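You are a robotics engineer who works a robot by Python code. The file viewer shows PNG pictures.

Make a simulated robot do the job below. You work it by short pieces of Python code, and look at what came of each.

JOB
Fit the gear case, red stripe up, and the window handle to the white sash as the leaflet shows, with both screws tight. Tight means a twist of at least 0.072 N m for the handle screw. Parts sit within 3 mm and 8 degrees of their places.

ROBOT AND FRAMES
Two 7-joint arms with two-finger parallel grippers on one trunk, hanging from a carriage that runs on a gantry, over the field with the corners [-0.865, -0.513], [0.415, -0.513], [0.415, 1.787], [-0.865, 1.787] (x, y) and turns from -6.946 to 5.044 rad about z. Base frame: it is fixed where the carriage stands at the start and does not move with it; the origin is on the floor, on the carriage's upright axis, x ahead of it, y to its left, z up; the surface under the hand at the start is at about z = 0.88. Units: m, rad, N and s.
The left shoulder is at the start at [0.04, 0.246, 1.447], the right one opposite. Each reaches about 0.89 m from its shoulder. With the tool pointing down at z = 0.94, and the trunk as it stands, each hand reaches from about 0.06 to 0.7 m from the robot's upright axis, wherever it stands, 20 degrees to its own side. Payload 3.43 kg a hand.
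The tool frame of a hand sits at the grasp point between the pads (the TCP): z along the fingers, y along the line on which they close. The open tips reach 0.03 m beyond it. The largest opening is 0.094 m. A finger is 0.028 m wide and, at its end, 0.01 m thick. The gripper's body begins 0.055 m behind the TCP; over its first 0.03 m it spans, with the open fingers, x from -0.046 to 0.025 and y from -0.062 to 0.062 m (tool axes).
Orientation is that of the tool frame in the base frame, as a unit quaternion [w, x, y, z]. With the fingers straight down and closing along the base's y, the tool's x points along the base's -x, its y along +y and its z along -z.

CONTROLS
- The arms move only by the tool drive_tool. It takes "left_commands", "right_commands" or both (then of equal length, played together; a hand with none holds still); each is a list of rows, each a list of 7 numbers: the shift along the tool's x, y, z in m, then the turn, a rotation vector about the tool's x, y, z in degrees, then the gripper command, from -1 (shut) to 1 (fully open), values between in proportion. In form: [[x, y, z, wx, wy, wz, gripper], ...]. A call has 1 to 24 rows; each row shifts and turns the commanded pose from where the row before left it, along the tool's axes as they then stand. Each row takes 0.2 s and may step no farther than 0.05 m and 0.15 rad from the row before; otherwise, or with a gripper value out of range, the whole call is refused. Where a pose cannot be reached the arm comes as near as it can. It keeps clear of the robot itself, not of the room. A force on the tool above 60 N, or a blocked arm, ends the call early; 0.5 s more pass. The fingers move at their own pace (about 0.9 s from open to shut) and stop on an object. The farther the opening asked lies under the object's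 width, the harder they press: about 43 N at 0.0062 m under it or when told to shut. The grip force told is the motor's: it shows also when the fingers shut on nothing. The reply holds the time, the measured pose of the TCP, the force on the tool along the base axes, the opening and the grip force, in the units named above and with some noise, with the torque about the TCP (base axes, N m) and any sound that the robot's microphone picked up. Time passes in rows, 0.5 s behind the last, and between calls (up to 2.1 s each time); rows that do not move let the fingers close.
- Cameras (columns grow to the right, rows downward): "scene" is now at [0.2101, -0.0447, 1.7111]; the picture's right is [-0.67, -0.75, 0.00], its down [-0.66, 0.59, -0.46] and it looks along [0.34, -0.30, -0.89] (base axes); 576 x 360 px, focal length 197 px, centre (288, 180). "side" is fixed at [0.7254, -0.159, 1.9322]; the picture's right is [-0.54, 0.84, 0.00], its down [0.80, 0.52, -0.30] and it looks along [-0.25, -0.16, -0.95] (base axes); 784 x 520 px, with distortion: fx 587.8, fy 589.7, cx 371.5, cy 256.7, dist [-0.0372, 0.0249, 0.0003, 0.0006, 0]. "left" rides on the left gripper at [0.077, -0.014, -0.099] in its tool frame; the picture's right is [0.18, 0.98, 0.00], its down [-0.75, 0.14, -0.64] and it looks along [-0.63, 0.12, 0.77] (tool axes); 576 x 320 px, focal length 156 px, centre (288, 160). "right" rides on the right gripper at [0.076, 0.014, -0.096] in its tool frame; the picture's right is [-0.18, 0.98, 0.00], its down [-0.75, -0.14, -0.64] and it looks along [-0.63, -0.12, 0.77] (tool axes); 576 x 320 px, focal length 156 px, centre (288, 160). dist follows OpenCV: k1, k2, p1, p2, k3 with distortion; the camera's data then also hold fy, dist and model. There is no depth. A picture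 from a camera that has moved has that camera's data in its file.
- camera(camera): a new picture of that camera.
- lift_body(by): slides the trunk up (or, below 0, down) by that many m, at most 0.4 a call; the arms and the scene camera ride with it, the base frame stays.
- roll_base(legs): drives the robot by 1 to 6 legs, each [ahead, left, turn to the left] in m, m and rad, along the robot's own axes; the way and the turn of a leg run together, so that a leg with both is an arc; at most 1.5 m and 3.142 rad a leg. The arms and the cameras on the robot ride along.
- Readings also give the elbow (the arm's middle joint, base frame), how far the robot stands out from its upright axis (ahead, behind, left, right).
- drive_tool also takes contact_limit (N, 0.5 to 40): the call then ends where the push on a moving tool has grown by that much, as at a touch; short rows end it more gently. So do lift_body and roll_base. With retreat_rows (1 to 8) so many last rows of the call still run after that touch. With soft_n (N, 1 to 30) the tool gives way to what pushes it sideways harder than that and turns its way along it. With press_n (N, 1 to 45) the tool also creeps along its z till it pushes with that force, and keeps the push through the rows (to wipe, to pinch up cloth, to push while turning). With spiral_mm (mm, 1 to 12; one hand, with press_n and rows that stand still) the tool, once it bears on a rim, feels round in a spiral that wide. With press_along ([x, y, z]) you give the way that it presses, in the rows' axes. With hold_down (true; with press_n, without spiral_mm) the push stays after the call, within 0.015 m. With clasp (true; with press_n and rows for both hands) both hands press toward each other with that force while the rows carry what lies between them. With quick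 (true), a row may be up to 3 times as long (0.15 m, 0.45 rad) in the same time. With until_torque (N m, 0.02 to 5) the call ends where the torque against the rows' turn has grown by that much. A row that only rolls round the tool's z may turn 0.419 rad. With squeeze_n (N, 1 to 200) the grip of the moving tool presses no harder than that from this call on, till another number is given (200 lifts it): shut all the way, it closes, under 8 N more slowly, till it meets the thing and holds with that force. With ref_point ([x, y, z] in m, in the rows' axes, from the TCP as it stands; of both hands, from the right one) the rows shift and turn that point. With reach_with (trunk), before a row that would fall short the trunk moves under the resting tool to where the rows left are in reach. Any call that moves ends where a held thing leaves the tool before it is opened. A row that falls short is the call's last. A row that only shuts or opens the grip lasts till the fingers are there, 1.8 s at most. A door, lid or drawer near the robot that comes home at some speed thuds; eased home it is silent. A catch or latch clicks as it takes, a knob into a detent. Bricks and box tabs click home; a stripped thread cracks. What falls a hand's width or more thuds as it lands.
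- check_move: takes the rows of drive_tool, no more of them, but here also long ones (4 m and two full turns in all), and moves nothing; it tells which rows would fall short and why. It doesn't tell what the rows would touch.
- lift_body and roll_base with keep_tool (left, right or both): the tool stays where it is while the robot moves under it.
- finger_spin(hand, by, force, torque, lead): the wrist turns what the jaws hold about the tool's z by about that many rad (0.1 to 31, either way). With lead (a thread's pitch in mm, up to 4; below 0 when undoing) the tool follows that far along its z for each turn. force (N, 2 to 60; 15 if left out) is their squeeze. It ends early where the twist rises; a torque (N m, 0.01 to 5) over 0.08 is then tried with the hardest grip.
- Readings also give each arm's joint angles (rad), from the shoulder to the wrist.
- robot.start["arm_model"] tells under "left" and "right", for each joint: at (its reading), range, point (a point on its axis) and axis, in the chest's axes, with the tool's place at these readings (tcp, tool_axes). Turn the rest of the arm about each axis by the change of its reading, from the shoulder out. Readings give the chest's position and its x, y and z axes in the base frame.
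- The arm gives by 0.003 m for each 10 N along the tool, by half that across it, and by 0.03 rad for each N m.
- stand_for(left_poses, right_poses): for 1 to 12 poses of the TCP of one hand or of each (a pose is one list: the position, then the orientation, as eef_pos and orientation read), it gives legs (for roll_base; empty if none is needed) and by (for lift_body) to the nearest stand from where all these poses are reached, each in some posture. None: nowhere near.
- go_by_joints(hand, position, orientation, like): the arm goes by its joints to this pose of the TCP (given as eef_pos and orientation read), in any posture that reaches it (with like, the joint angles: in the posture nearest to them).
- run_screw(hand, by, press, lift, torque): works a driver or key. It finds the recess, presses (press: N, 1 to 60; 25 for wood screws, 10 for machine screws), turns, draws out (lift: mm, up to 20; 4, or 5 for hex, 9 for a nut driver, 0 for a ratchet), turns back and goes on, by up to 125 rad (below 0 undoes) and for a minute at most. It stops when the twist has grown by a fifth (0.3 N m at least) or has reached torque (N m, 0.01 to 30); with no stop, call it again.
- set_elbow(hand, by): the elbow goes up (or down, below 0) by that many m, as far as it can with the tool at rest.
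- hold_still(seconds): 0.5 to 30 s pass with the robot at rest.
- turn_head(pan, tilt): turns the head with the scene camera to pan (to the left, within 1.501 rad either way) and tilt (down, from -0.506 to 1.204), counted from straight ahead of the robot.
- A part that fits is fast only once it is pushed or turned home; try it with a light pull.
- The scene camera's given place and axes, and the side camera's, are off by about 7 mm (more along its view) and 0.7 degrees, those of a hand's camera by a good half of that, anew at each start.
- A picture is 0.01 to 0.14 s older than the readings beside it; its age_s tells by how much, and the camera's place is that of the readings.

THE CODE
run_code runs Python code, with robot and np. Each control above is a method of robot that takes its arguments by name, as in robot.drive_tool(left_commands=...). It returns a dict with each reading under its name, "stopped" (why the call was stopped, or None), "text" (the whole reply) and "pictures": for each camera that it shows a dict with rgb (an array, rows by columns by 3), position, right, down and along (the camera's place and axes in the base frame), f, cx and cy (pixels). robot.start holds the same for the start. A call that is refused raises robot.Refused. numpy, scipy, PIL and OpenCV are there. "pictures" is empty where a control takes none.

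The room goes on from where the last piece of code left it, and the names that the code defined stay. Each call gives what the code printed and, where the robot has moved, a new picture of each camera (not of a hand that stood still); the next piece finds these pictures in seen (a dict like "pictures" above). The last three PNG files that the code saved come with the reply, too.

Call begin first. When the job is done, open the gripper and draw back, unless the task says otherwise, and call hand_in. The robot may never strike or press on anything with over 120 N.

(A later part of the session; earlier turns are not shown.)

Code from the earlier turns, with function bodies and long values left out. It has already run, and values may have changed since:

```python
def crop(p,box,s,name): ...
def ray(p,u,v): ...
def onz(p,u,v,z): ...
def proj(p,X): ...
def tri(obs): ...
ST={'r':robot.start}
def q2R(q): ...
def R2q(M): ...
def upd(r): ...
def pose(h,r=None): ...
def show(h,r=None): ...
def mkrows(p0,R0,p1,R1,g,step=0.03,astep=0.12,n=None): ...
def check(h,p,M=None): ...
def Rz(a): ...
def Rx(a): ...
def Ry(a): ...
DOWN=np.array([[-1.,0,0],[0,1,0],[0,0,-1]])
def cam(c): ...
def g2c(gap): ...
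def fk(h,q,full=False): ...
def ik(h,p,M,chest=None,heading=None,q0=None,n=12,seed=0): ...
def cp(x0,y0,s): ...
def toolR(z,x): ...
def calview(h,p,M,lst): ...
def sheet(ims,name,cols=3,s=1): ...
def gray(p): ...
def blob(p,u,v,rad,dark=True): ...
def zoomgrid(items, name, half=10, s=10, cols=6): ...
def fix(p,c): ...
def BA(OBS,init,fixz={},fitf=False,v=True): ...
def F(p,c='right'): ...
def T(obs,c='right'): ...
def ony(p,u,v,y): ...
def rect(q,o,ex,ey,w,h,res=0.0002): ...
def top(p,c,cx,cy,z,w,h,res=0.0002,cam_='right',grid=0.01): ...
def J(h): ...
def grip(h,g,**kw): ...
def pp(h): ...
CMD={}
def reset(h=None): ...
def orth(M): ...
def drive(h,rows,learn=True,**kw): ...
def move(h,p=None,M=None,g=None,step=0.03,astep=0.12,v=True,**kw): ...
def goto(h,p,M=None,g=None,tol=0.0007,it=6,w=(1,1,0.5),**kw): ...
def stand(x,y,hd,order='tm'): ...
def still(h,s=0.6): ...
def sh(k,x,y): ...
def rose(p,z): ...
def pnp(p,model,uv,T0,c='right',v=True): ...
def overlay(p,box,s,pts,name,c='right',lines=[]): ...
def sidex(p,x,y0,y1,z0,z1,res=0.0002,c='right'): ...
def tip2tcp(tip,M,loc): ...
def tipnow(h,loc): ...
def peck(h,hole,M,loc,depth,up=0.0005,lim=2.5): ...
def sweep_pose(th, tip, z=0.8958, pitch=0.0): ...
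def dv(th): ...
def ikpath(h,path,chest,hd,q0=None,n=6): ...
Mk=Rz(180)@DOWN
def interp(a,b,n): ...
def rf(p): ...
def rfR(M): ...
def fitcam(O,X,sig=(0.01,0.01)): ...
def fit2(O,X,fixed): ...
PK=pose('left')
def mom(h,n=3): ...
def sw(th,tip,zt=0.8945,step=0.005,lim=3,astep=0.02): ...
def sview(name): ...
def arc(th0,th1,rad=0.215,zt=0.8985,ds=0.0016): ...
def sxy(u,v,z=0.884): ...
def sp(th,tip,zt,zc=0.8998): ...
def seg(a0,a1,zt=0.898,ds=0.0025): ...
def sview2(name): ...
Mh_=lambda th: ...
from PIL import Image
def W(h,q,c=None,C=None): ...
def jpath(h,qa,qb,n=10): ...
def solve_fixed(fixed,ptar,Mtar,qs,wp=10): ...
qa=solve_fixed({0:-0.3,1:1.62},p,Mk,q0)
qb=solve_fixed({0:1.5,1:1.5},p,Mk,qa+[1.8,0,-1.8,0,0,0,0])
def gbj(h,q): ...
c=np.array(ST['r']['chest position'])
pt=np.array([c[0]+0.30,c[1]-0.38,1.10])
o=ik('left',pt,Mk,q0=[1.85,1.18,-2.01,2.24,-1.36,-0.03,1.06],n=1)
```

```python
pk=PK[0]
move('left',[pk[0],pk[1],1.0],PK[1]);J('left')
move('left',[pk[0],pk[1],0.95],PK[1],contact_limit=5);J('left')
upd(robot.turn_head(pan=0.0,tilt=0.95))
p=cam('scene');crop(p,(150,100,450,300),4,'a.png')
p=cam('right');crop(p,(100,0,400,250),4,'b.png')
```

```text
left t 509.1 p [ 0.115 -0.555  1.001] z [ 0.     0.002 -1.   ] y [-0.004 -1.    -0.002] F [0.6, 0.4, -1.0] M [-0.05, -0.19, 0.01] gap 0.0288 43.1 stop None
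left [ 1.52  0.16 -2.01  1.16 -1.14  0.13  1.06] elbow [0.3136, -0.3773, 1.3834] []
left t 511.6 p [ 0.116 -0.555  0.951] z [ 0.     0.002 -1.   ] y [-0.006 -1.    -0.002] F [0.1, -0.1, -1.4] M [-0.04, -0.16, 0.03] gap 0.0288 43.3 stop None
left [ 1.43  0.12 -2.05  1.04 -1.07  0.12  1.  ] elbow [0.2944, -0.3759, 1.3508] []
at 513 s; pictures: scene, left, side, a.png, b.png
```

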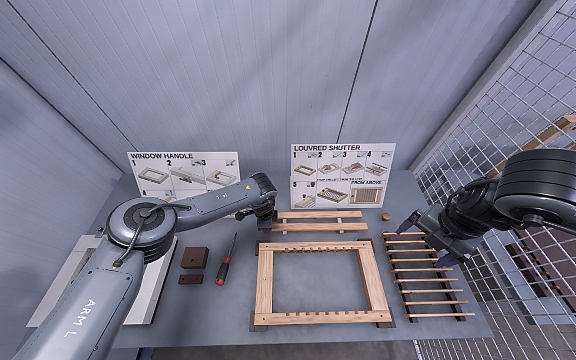

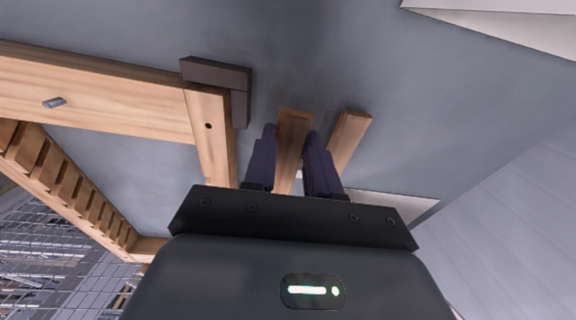

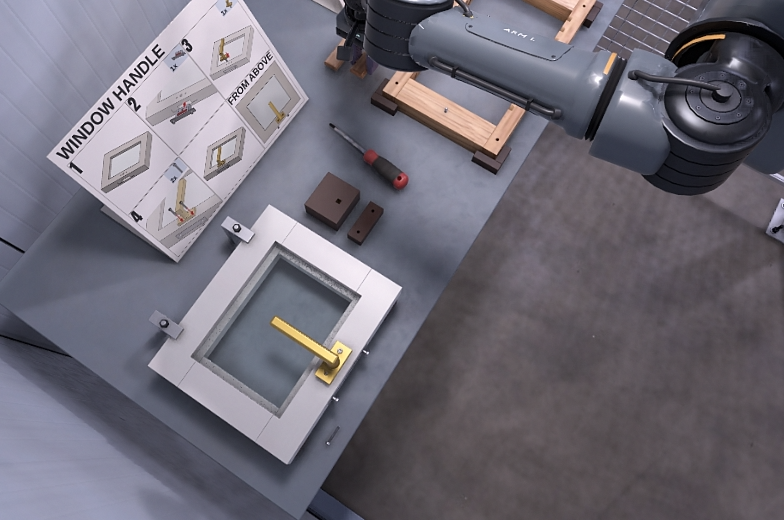

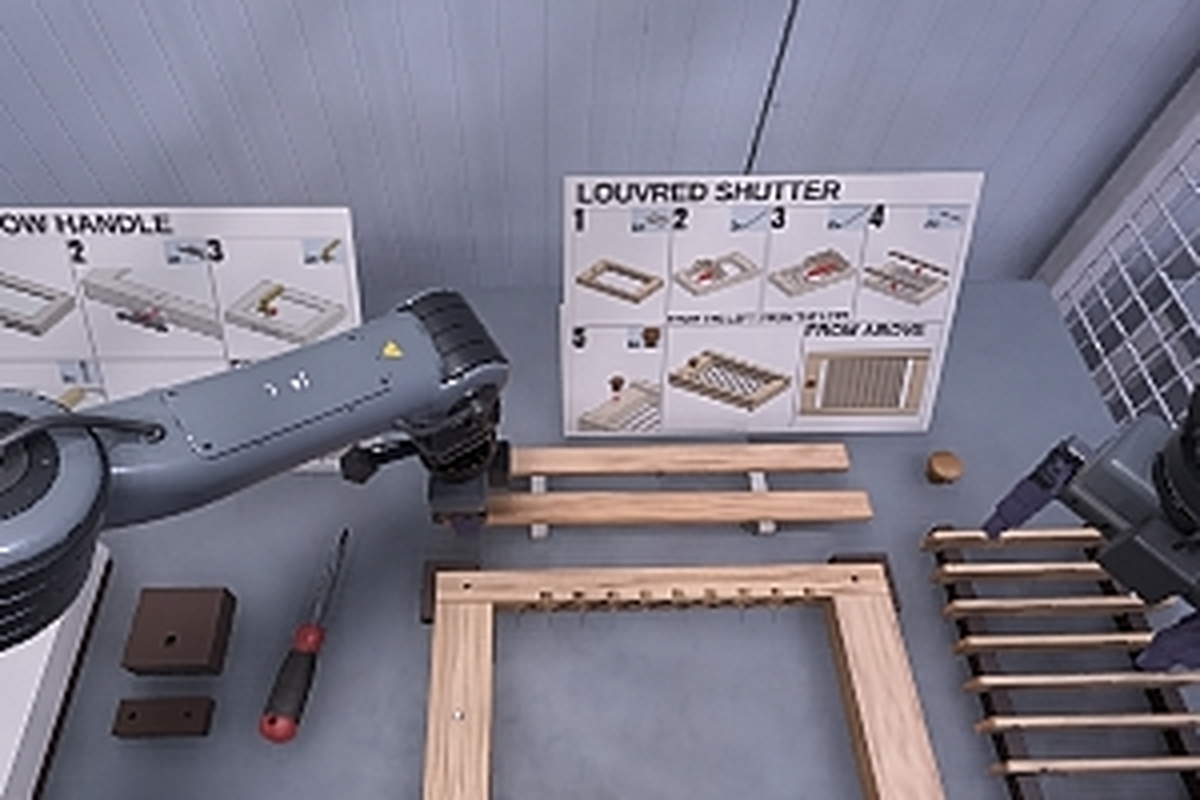

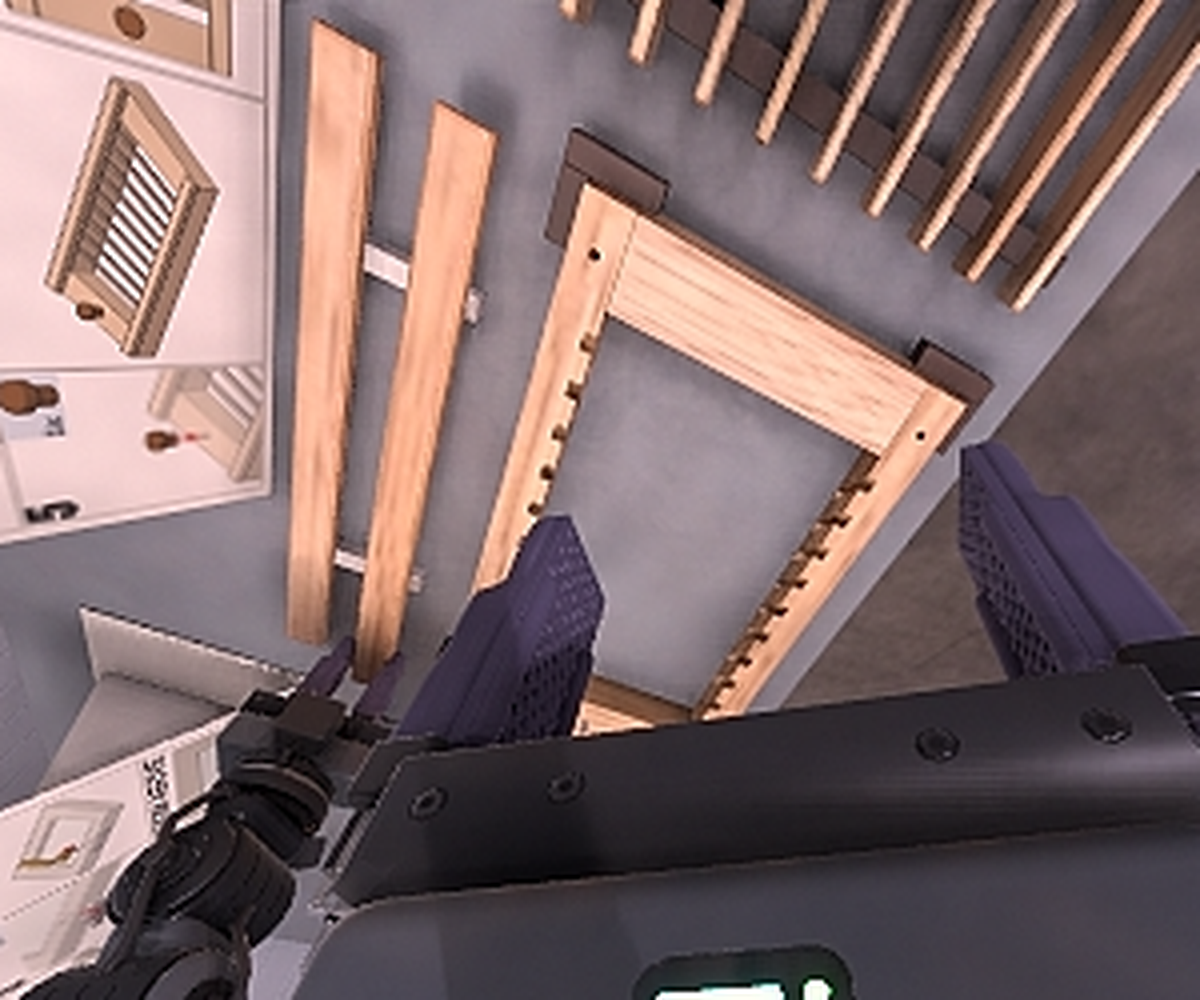

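```python
move('left',[pk[0],pk[1],0.938],PK[1],step=0.004,contact_limit=3);still('left')
move('left',[pk[0],pk[1],pk[2]-0.0005],PK[1],step=0.002,contact_limit=3);still('left')
p=cam('right');crop(p,(100,0,400,250),4,'b.png')
```

```text
left t 514.1 p [ 0.115 -0.554  0.94 ] z [-0.002  0.002 -1.   ] y [-0.004 -1.    -0.002] F [-0.1, 1.1, -0.9] M [0.01, -0.18, 0.02] gap 0.0288 43.2 stop None
left t 514.7 p [ 0.115 -0.554  0.94 ] z [-0.002  0.002 -1.   ] y [-0.004 -1.    -0.002] F [0.1, 0.8, -1.6] M [0.0, -0.22, 0.03] gap 0.0288 43.6 stop None
left t 516.6 p [ 0.115 -0.556  0.926] z [-0.008  0.004 -1.   ] y [-0.006 -1.    -0.004] F [0.3, 0.7, -1.0] M [0.01, -0.05, 0.02] gap 0.0288 42.8 stop None
left t 517.2 p [ 0.115 -0.556  0.926] z [-0.008  0.004 -1.   ] y [-0.008 -1.    -0.004] F [-1.1, 0.4, -0.3] M [0.01, -0.09, -0.01] gap 0.0288 43.2 stop None
at 517 s; pictures: scene, left, side, b.png
```

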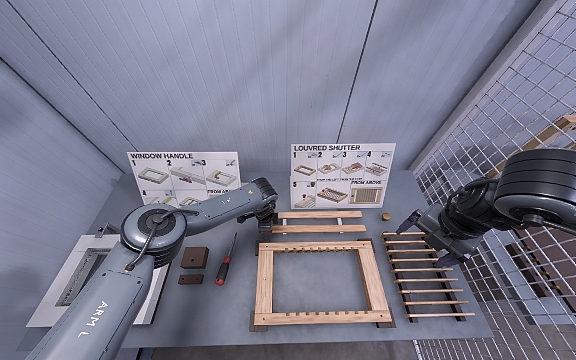

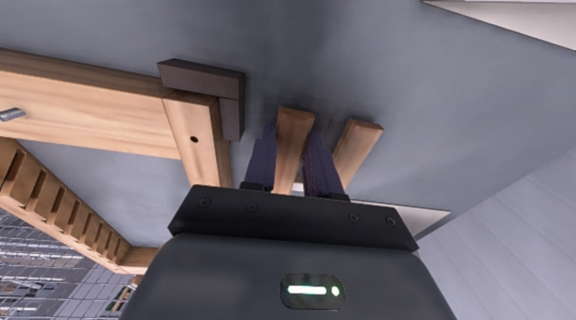

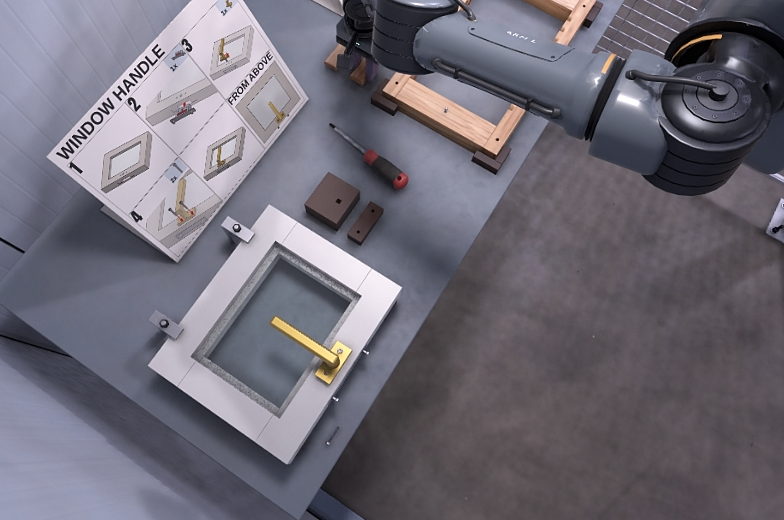

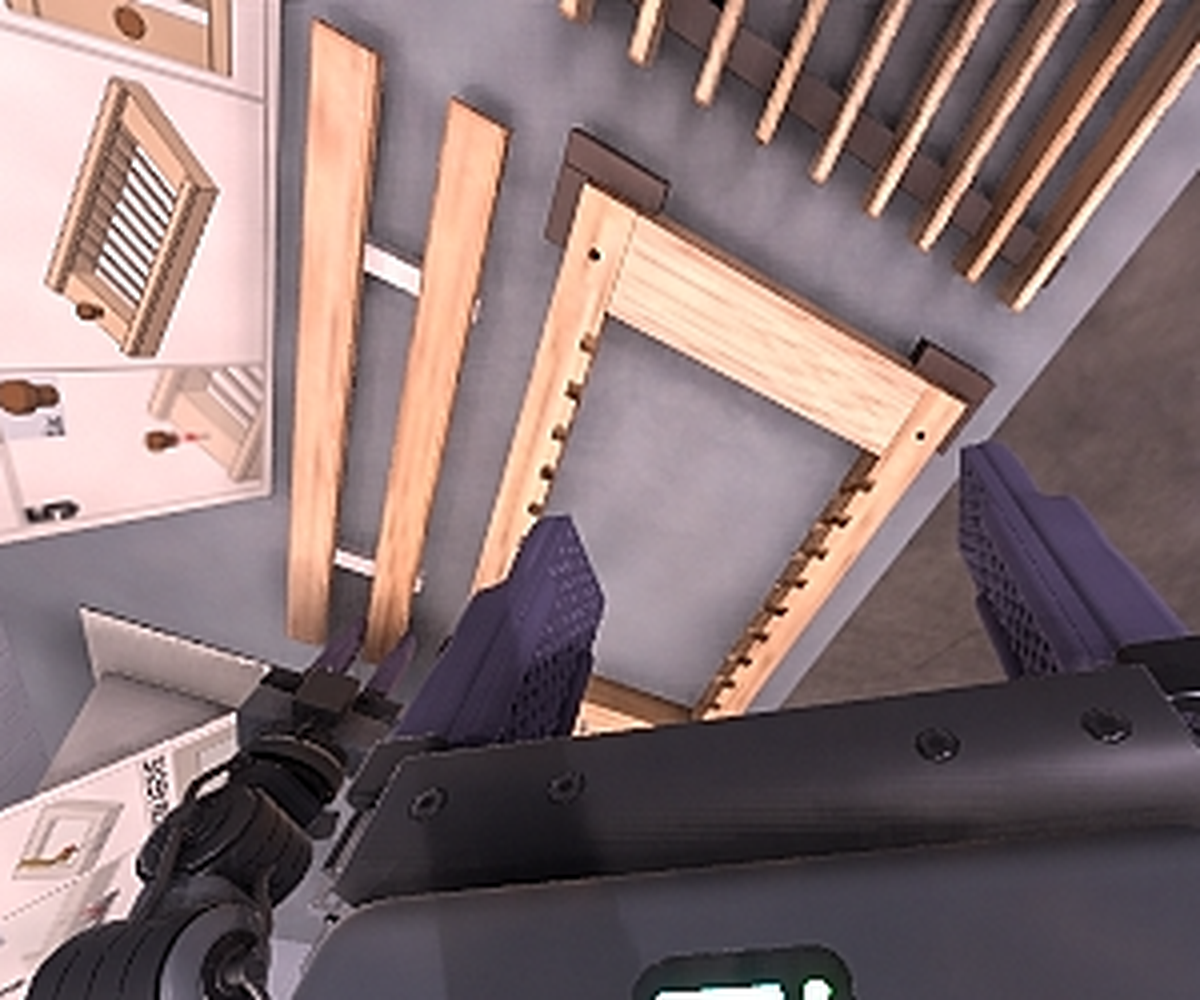

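```python
move('left',CMD['left'][0]+[0,-0.001,-0.001],PK[1],step=0.002,contact_limit=3)
grip('left',g2c(0.044));still('left')
move('left',[pk[0],pk[1],1.0],PK[1],step=0.015)
move('left',[0.25,-0.45,1.10],Mk)
p=cam('right');crop(p,(100,0,400,250),4,'b.png')
Image.fromarray(top(p,'right',-0.07,-0.58,0.91,0.56,0.2,0.0005,grid=0.02)).save('a.png')
```

```text
left t 517.7 p [ 0.116 -0.558  0.926] z [-0.008  0.004 -1.   ] y [-0.008 -1.    -0.004] F [0.1, -0.1, -0.8] M [0.0, -0.15, 0.0] gap 0.0288 43.0 stop None
left t 518.5 p [ 0.115 -0.556  0.925] z [-0.008  0.004 -1.   ] y [-0.008 -1.    -0.004] F [-0.1, 0.2, 0.0] M [0.0, 0.01, 0.0] gap 0.044 0.0 stop None
left t 519.0 p [ 0.115 -0.556  0.925] z [-0.004  0.004 -1.   ] y [-0.006 -1.    -0.004] F [-0.7, 0.1, 0.5] M [-0.02, -0.02, 0.01] gap 0.044 0.0 stop None
left t 520.5 p [ 0.113 -0.556  1.001] z [-0.008  0.004 -1.   ] y [-0.004 -1.    -0.004] F [-0.4, -0.8, -0.8] M [0.0, 0.01, 0.0] gap 0.044 0.1 stop None
left t 522.3 p [ 0.251 -0.45   1.1  ] z [ 0.002 -0.004 -1.   ] y [-0.    -1.     0.004] F [0.4, 0.0, -0.7] M [0.02, 0.01, 0.0] gap 0.044 0.1 stop None
at 522 s; pictures: scene, left, side, b.png, a.png
```

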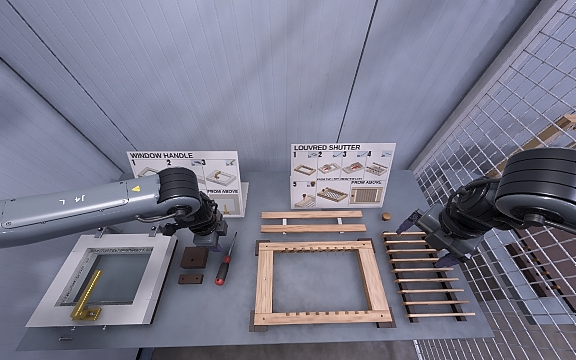

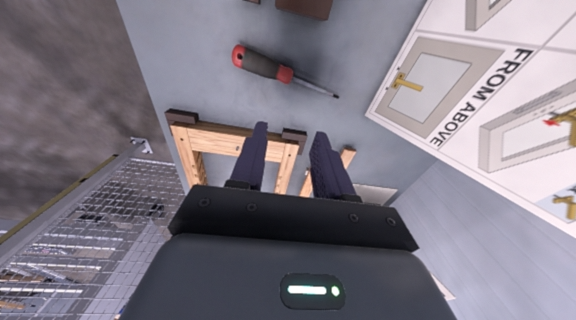

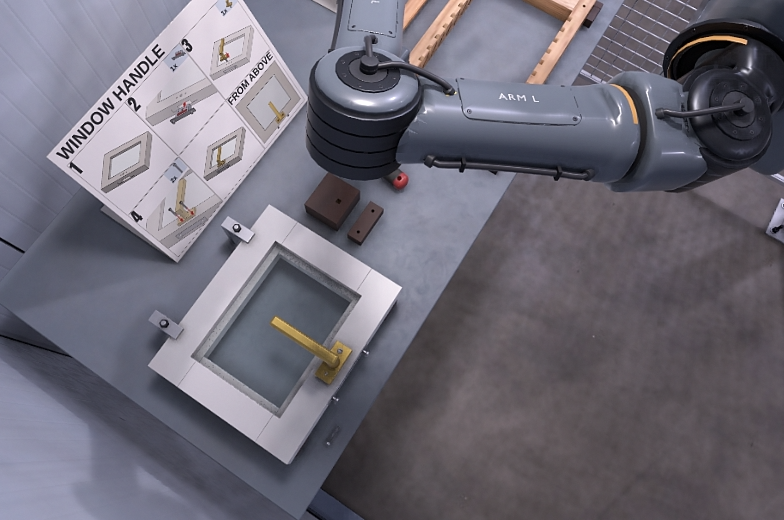

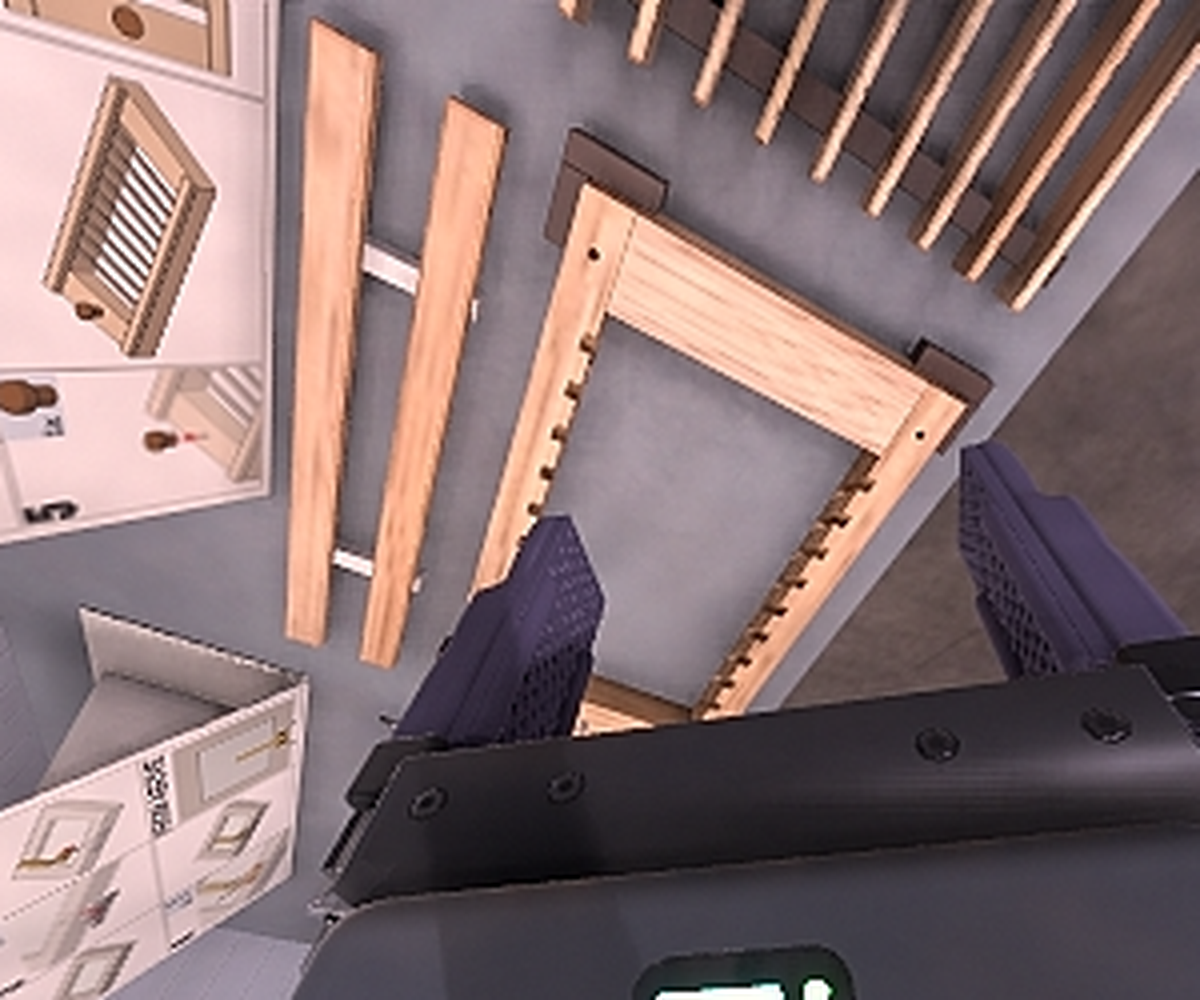

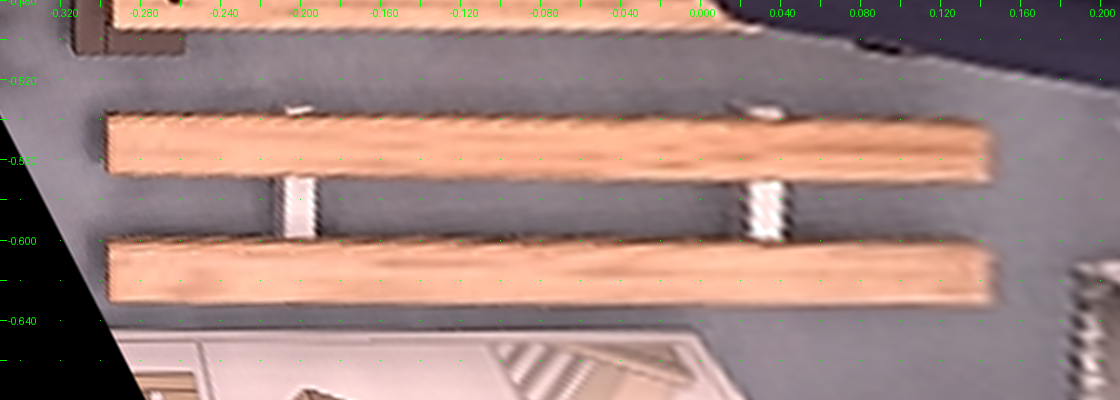

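```python
move('left',[0.28,-0.34,1.15],Mk);J('left')
stand(0.10,0.12,-0.53,order='mt')
upd(robot.lift_body(by=0.03));reset()
show('left');show('right');J('left');J('right');print(ST['r']['stands out'],ST['r']['chest position'])
ML=toolR([0,-1,0],[0,0,1]);print(ML)
for (cx_,cy_,hd) in [(0.25,0.10,-30.4),(0.25,0.15,-45),(0.30,0.15,-30.4),(0.25,0.2,-60)]:
    ch=[cx_,cy_,1.447]
    print('---',ch,hd)
    for nm,h,p_,M_ in [('pick','left',[0.73,-0.2115,0.911],Mk),('hoL','left',[0.45,-0.20,1.06],ML),('hoL45','left',[0.5,-0.20,1.06],Rz(-20)@ML),('hoR','right',[0.45,-0.227,1.11],Rz(90)@DOWN),('hoR0','right',[0.45,-0.227,1.11],DOWN),('insB','right',[0.672,-0.27,1.02],Rx(3.5)@Mk)]:
        o=ik(h,p_,M_,chest=ch,heading=hd,n=5)
        print(nm,[(round(a,2),b.round(2).tolist(),c.round(2).tolist()) for a,b,c in o[:2]])
```

```text
left t 523.7 p [ 0.282 -0.339  1.152] z [ 0.002 -0.004 -1.   ] y [ 0.002 -1.     0.004] F [0.0, 1.0, -0.4] M [0.01, 0.0, 0.0] gap 0.044 0.0 stop None
left [ 1.99  0.94 -2.04  2.39 -1.31  0.07  1.42] elbow [0.5457, -0.2533, 1.4887] []
stand [0.1035, 0.1175, -0.511] None [0.1027, 0.121, 1.4122]
left t 528.8 p [0.516 0.168 1.181] z [ 0.004  0.    -1.   ] y [ 0.883 -0.469  0.004] F [-0.5, 0.1, -0.3] M [-0.01, -0.02, -0.02] gap 0.044 0.0 stop None
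right t 528.8 p [ 0.287 -0.361  1.253] z [ 0.001  0.002 -1.   ] y [-0.986 -0.166 -0.002] F [-0.3, -0.3, 0.2] M [-0.01, -0.01, 0.02] gap 0.0938 0.1 stop None
left [ 1.99  0.94 -2.04  2.39 -1.31  0.07  1.42] elbow [0.5647, 0.4381, 1.5217] []
right [ 2.33  1.05 -2.24  2.15 -1.39  0.3   0.32] elbow [0.0097, -0.4304, 1.5611] []
[0.456, 0.094, 0.58, 0.608] [0.1025, 0.1215, 1.4422]
[[ 0. -1.  0.]
 [ 0.  0. -1.]
 [ 1.  0.  0.]]
--- [0.25, 0.1, 1.447] -30.4
pick [(np.float64(0.13), [0.79, -0.27, -0.44, 0.46, -0.43, -1.24, -1.71], [0.57, 0.08, 1.24])]
hoL [(np.float64(0.4), [0.55, 0.36, -1.81, 1.73, 0.69, -0.06, -2.6], [0.6, 0.29, 1.16]), (np.float64(0.12), [-0.37, -0.07, -0.49, 1.74, -0.58, -0.02, 2.88], [0.31, 0.31, 1.12])]
hoL45 [(np.float64(0.63), [0.74, 0.47, -1.74, 1.64, 0.31, 0.28, -2.37], [0.65, 0.29, 1.21]), (np.float64(0.0), [-0.07, -0.12, -0.22, 1.52, -1.16, -0.09, 3.0], [0.39, 0.25, 1.11])]
hoR []
hoR0 [(np.float64(0.24), [1.78, 0.69, -2.09, 2.28, -1.17, -0.12, 2.56], [0.3, -0.44, 1.49])]
insB [(np.float64(0.36), [1.48, 0.25, -1.99, 1.19, -1.1, 0.14, -1.13], [0.42, -0.35, 1.41])]
--- [0.25, 0.15, 1.447] -45
pick [(np.float64(0.33), [0.78, -0.07, -0.39, 0.55, -0.72, -1.23, -1.34], [0.61, 0.09, 1.23]), (np.float64(0.14), [1.24, -0.18, -2.42, 0.42, -0.86, 0.5, 0.15], [0.61, 0.02, 1.32])]
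hoL [(np.float64(0.38), [0.49, 0.4, -1.71, 1.71, 0.82, -0.13, -2.62], [0.63, 0.26, 1.16]), (np.float64(0.12), [-0.36, -0.09, -0.44, 1.75, -0.39, 0.02, 2.89], [0.36, 0.33, 1.12])]
hoL45 [(np.float64(0.64), [0.68, 0.57, -1.68, 1.67, 0.45, 0.18, -2.36], [0.7, 0.27, 1.21]), (np.float64(0.0), [-0.11, -0.12, -0.1, 1.59, -1.04, -0.07, 3.0], [0.42, 0.27, 1.11])]
hoR []
hoR0 [(np.float64(0.34), [1.78, 0.48, -2.07, 2.0, -1.13, 0.01, 2.26], [0.23, -0.36, 1.5])]
insB [(np.float64(0.16), [1.45, -0.25, -2.3, 0.57, -1.03, 0.56, -1.35], [0.4, -0.2, 1.39]), (np.float64(0.0), [1.33, -0.4, 2.14, 0.21, 1.21, 0.53, 0.81], [0.4, -0.19, 1.35])]
--- [0.3, 0.15, 1.447] -30.4
pick []
hoL [(np.float64(0.4), [0.54, 0.16, -1.85, 1.59, 0.73, -0.13, -2.61], [0.62, 0.28, 1.15]), (np.float64(0.18), [-0.32, -0.13, -0.67, 1.63, -0.4, -0.0, 2.82], [0.36, 0.33, 1.12])]
hoL45 [(np.float64(0.63), [0.73, 0.29, -1.78, 1.55, 0.35, 0.19, -2.37], [0.68, 0.29, 1.19]), (np.float64(0.0), [-0.04, -0.11, -0.47, 1.47, -0.92, -0.04, 3.0], [0.44, 0.29, 1.11])]
hoR [(np.float64(0.16), [1.79, 0.96, -2.11, 2.35, -1.22, -0.16, 0.81], [0.26, -0.42, 1.48]), (np.float64(0.13), [-1.02, 2.4, 0.59, 2.37, -0.88, -0.1, 0.86], [0.3, -0.39, 1.56])]
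hoR0 [(np.float64(0.16), [1.78, 0.96, -2.1, 2.35, -1.23, -0.16, 2.38], [0.26, -0.42, 1.48]), (np.float64(0.12), [-1.03, 2.39, 0.6, 2.37, -0.89, -0.1, 2.43], [0.3, -0.39, 1.56])]
insB [(np.float64(0.37), [1.49, 0.45, -1.98, 1.35, -1.1, 0.08, -1.18], [0.42, -0.35, 1.41])]
--- [0.25, 0.2, 1.447] -60
pick [(np.float64(0.52), [0.7, 0.12, -0.23, 0.69, -0.87, -1.26, -1.14], [0.63, 0.1, 1.21]), (np.float64(0.39), [1.18, 0.17, -1.84, 0.53, -1.07, 0.07, -0.09], [0.66, 0.03, 1.31])]
hoL [(np.float64(0.35), [0.41, 0.47, -1.55, 1.71, 0.92, -0.17, -2.65], [0.65, 0.24, 1.16]), (np.float64(0.09), [-0.35, -0.1, -0.35, 1.77, -0.22, 0.05, 2.92], [0.4, 0.34, 1.12])]
hoL45 [(np.float64(0.65), [0.6, 0.7, -1.59, 1.7, 0.58, 0.11, -2.35], [0.73, 0.25, 1.22]), (np.float64(0.0), [-0.15, -0.14, 0.07, 1.65, -0.96, -0.05, 3.0], [0.44, 0.28, 1.11])]
hoR []
hoR0 [(np.float64(0.35), [1.76, 0.19, -2.06, 1.64, -1.11, 0.16, 1.96], [0.19, -0.27, 1.5])]
insB []
at 529 s; pictures: scene, right, left, side
```

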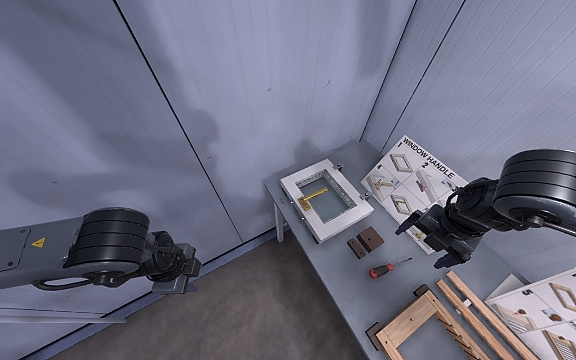

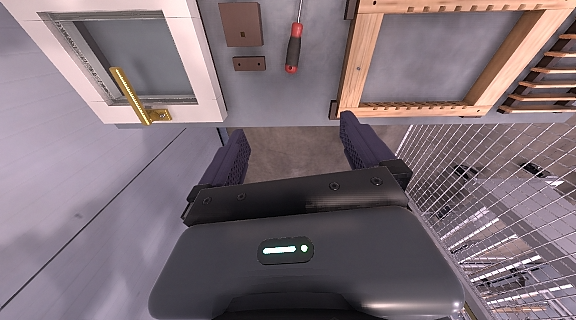

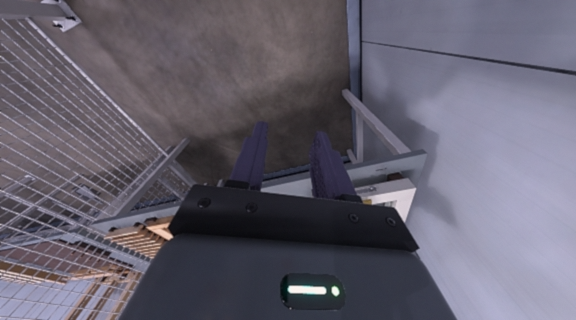

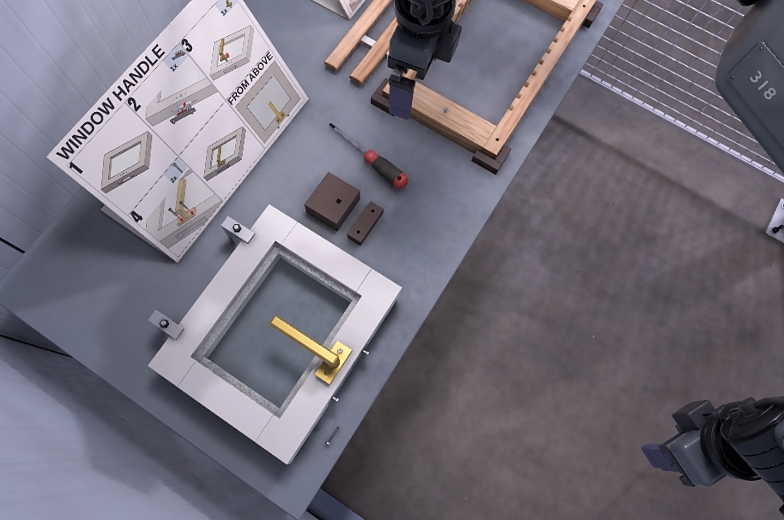

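```python
ch=[0.25,0.13,1.37]
for nm,h,p_,M_ in [('hov','left',[0.73,-0.19,1.05],Mk),('pick','left',[0.73,-0.2115,0.911],Mk)]:
    o=ik(h,p_,M_,chest=ch,heading=-42,q0=[1.4,0.3,-2,1.2,-1,0,0],n=1)
    print(nm,[(round(a,2),b.round(2).tolist(),c.round(2).tolist()) for a,b,c in o[:2]])
stand(0.25,0.13,np.radians(-42))
upd(robot.lift_body(by=-0.07));reset()
show('left');show('right')
move('left',[0.70,-0.10,1.10],Mk,g=g2c(0.022));J('left')
move('left',[0.73,-0.195,1.03],Mk);J('left')
pL1=cam('left');crop(pL1,(200,40,400,200),6,'a.png')
```

```text
hov [(np.float64(0.33), [1.76, 0.16, -2.11, 1.26, -1.13, 0.33, 0.29], [0.71, 0.08, 1.42])]
pick [(np.float64(0.31), [1.36, 0.01, -1.95, 0.77, -1.15, 0.12, -0.02], [0.67, 0.05, 1.29])]
stand [0.248, 0.133, -0.736] None [0.2481, 0.1348, 1.4417]
left t 532.6 p [0.661 0.088 1.112] z [ 0.003 -0.001 -1.   ] y [ 0.758 -0.652  0.003] F [-0.6, -0.5, -0.1] M [0.01, 0.02, 0.01] gap 0.044 0.1 stop None
right t 532.6 p [ 0.322 -0.376  1.184] z [ 0.     0.003 -1.   ] y [-0.999  0.051  0.   ] F [-0.4, -0.2, 0.8] M [0.0, 0.0, 0.01] gap 0.0938 0.0 stop None
left t 534.7 p [ 0.701 -0.099  1.098] z [-0.     0.004 -1.   ] y [ 0.004 -1.    -0.004] F [0.2, 0.2, 1.6] M [0.0, 0.04, 0.02] gap 0.0218 0.0 stop None
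left [ 1.9   0.42 -2.06  1.73 -1.18  0.24  0.45] elbow [0.7466, 0.1686, 1.4614] []
left t 536.1 p [ 0.731 -0.194  1.029] z [-0.     0.002 -1.   ] y [ 0.006 -1.    -0.002] F [-0.8, -0.8, 0.0] M [-0.01, 0.02, 0.0] gap 0.0218 0.0 stop None
left [ 1.71  0.12 -2.13  1.18 -1.11  0.33  0.27] elbow [0.7007, 0.076, 1.4052] []
at 536 s; pictures: scene, right, left, side, a.png
```

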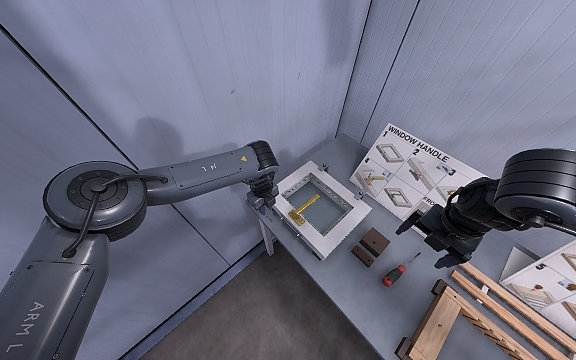

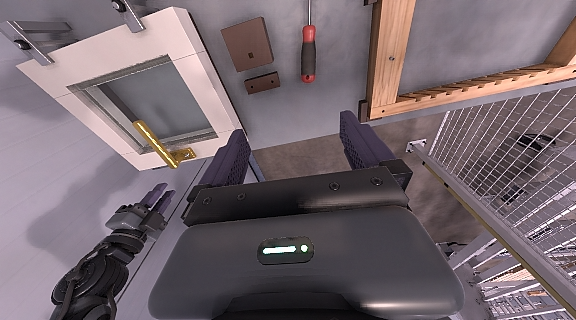

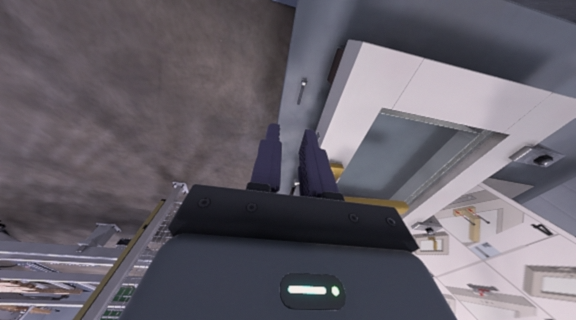

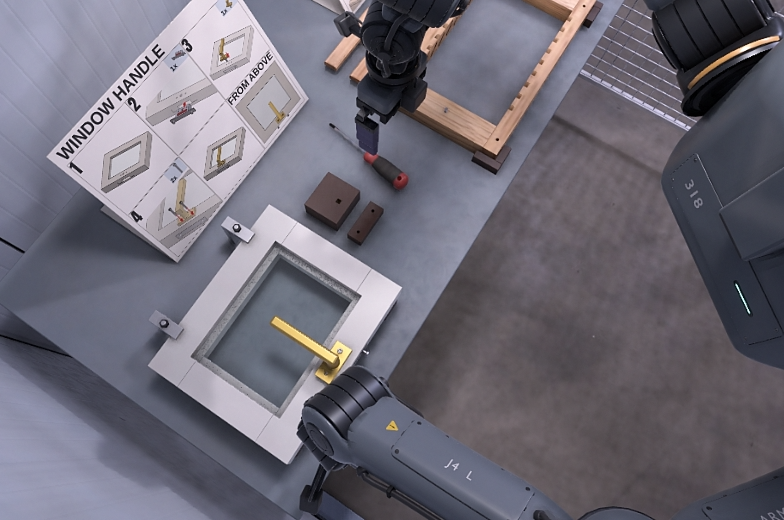

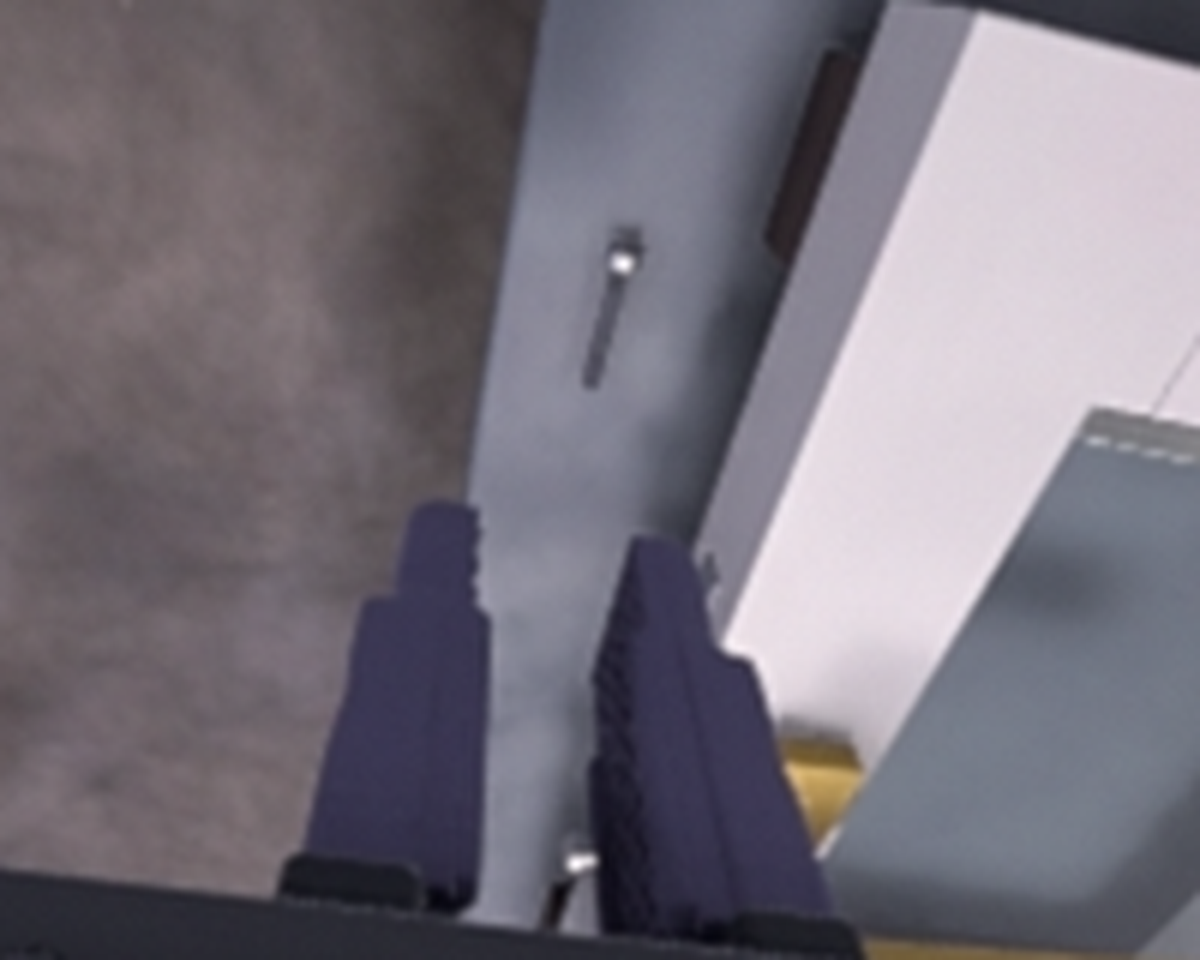

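```python
move('left',[0.73,-0.18,0.96],Mk,contact_limit=5)
pL2=cam('left')
move('left',[0.73,-0.20,0.94],Mk,contact_limit=5)
pL3=cam('left')
sheet([top(p,'left',0.74,-0.2115,0.8835,0.07,0.05,0.0001) for p in (pL1,pL2,pL3)],'a.png',cols=2)
crop(pL3,(200,20,400,180),6,'b.png')
```

```text
left t 539.4 p [ 0.732 -0.181  0.958] z [ 0.  0. -1.] y [ 0. -1.  0.] F [1.0, -0.4, -0.8] M [0.01, -0.02, -0.01] gap 0.0218 0.0 stop None
left t 540.9 p [ 0.729 -0.201  0.94 ] z [-0.002  0.002 -1.   ] y [-0.    -1.    -0.002] F [-0.9, 0.1, -0.3] M [0.0, 0.01, -0.01] gap 0.0218 0.0 stop None
at 541 s; pictures: scene, left, side, a.png, b.png
```

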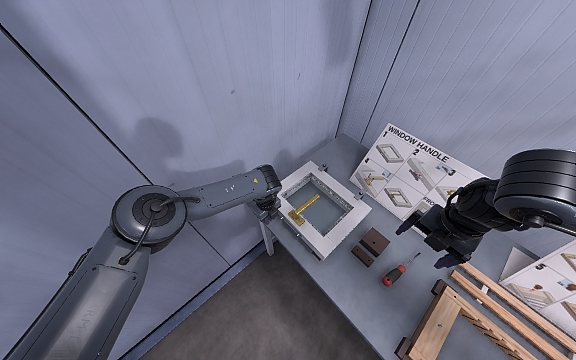

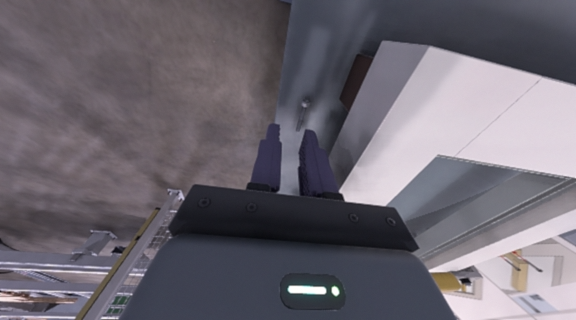

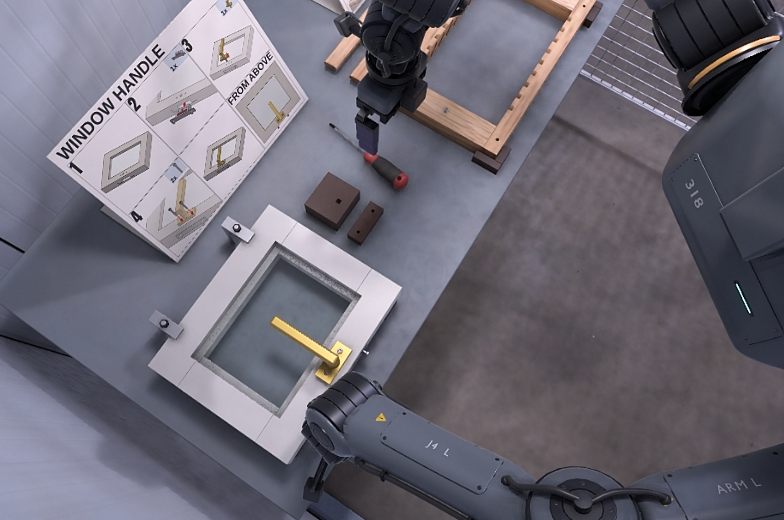

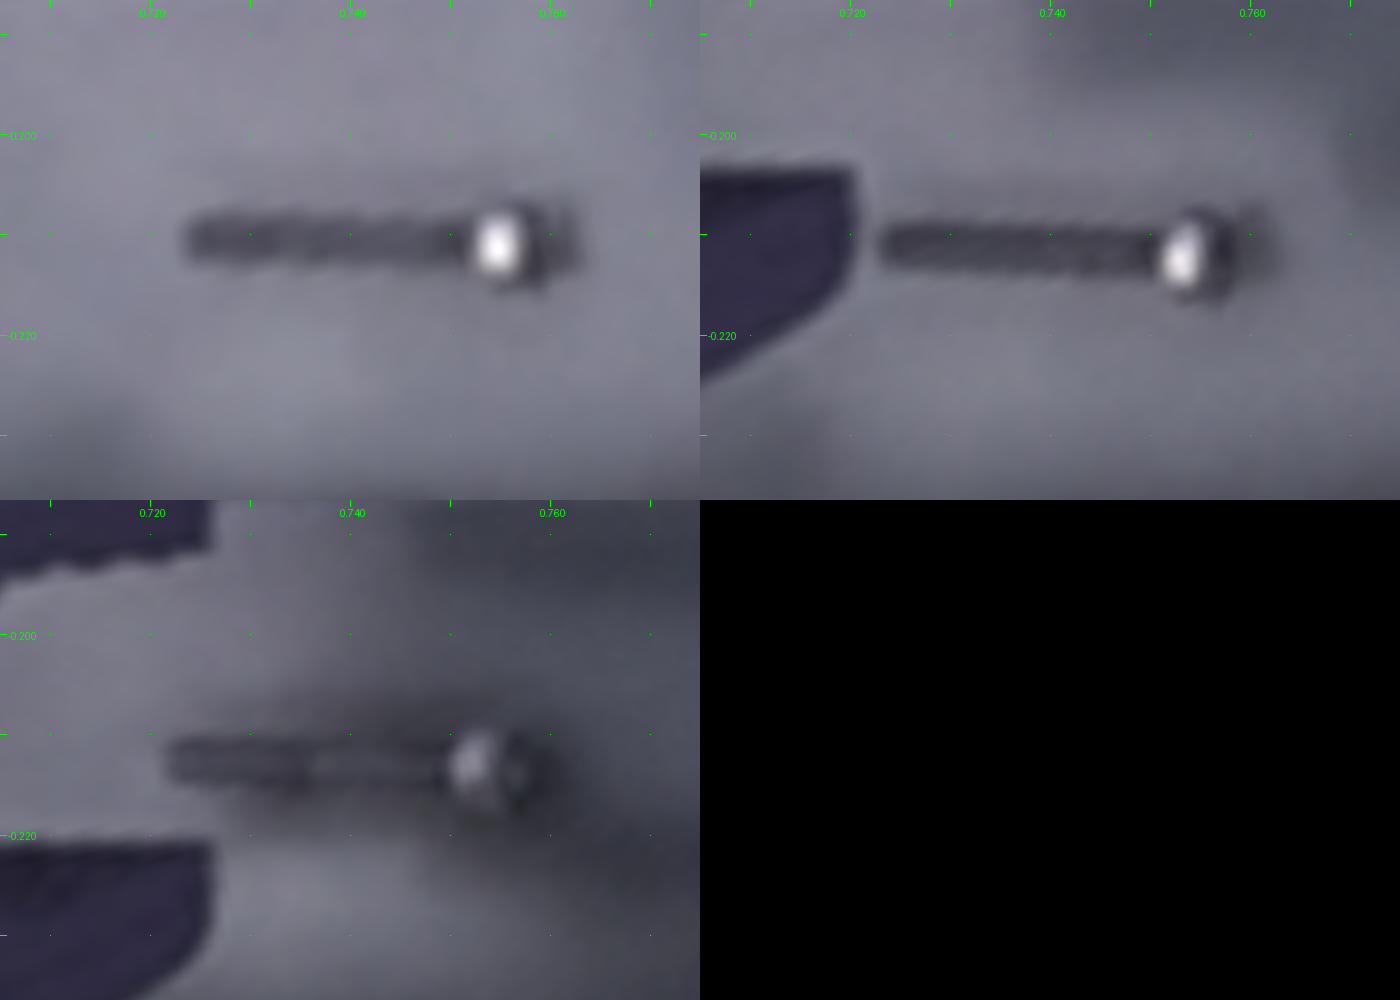

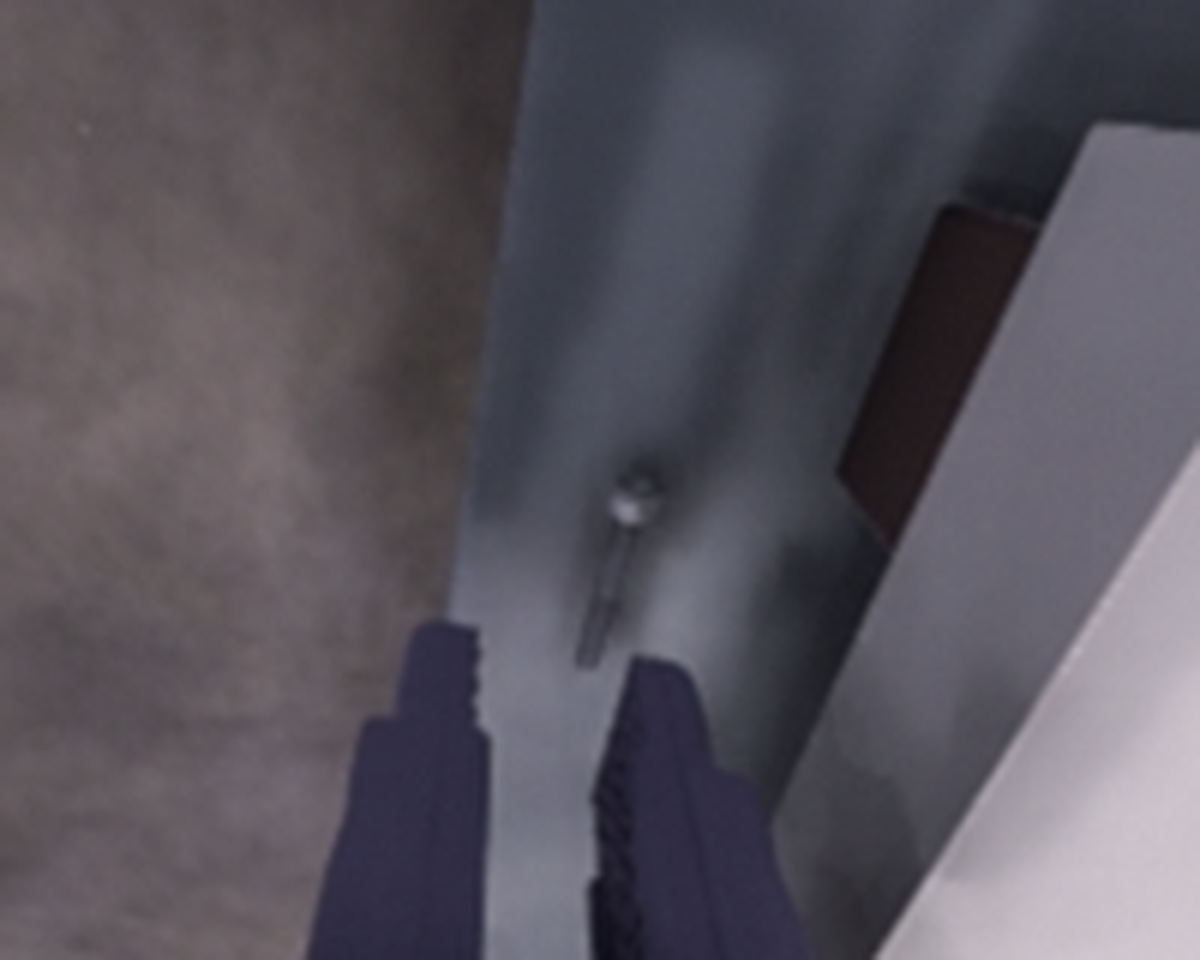

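```python
grip('left',g2c(0.015))
move('left',[0.7305,-0.2115,0.935],Mk,step=0.004,contact_limit=3)
move('left',[0.7305,-0.2115,0.918],Mk,step=0.003,contact_limit=3)
p=cam('left');crop(p,(240,80,360,180),9,'b.png')
```

```text
left t 541.7 p [ 0.729 -0.199  0.941] z [ 0.     0.004 -1.   ] y [-0.002 -1.    -0.004] F [0.4, -0.4, 0.2] M [0.02, 0.0, -0.01] gap 0.0149 0.1 stop None
left t 543.0 p [ 0.73  -0.21   0.935] z [ 0. -0. -1.] y [-0.002 -1.     0.   ] F [-0.5, -1.1, -0.5] M [0.01, -0.01, -0.01] gap 0.0149 0.0 stop None
left t 544.5 p [ 0.73  -0.211  0.919] z [ 0. -0. -1.] y [-0.002 -1.     0.   ] F [0.5, -0.2, 0.4] M [0.02, -0.02, -0.01] gap 0.0149 0.0 stop None
at 545 s; pictures: scene, left, side, b.png
```

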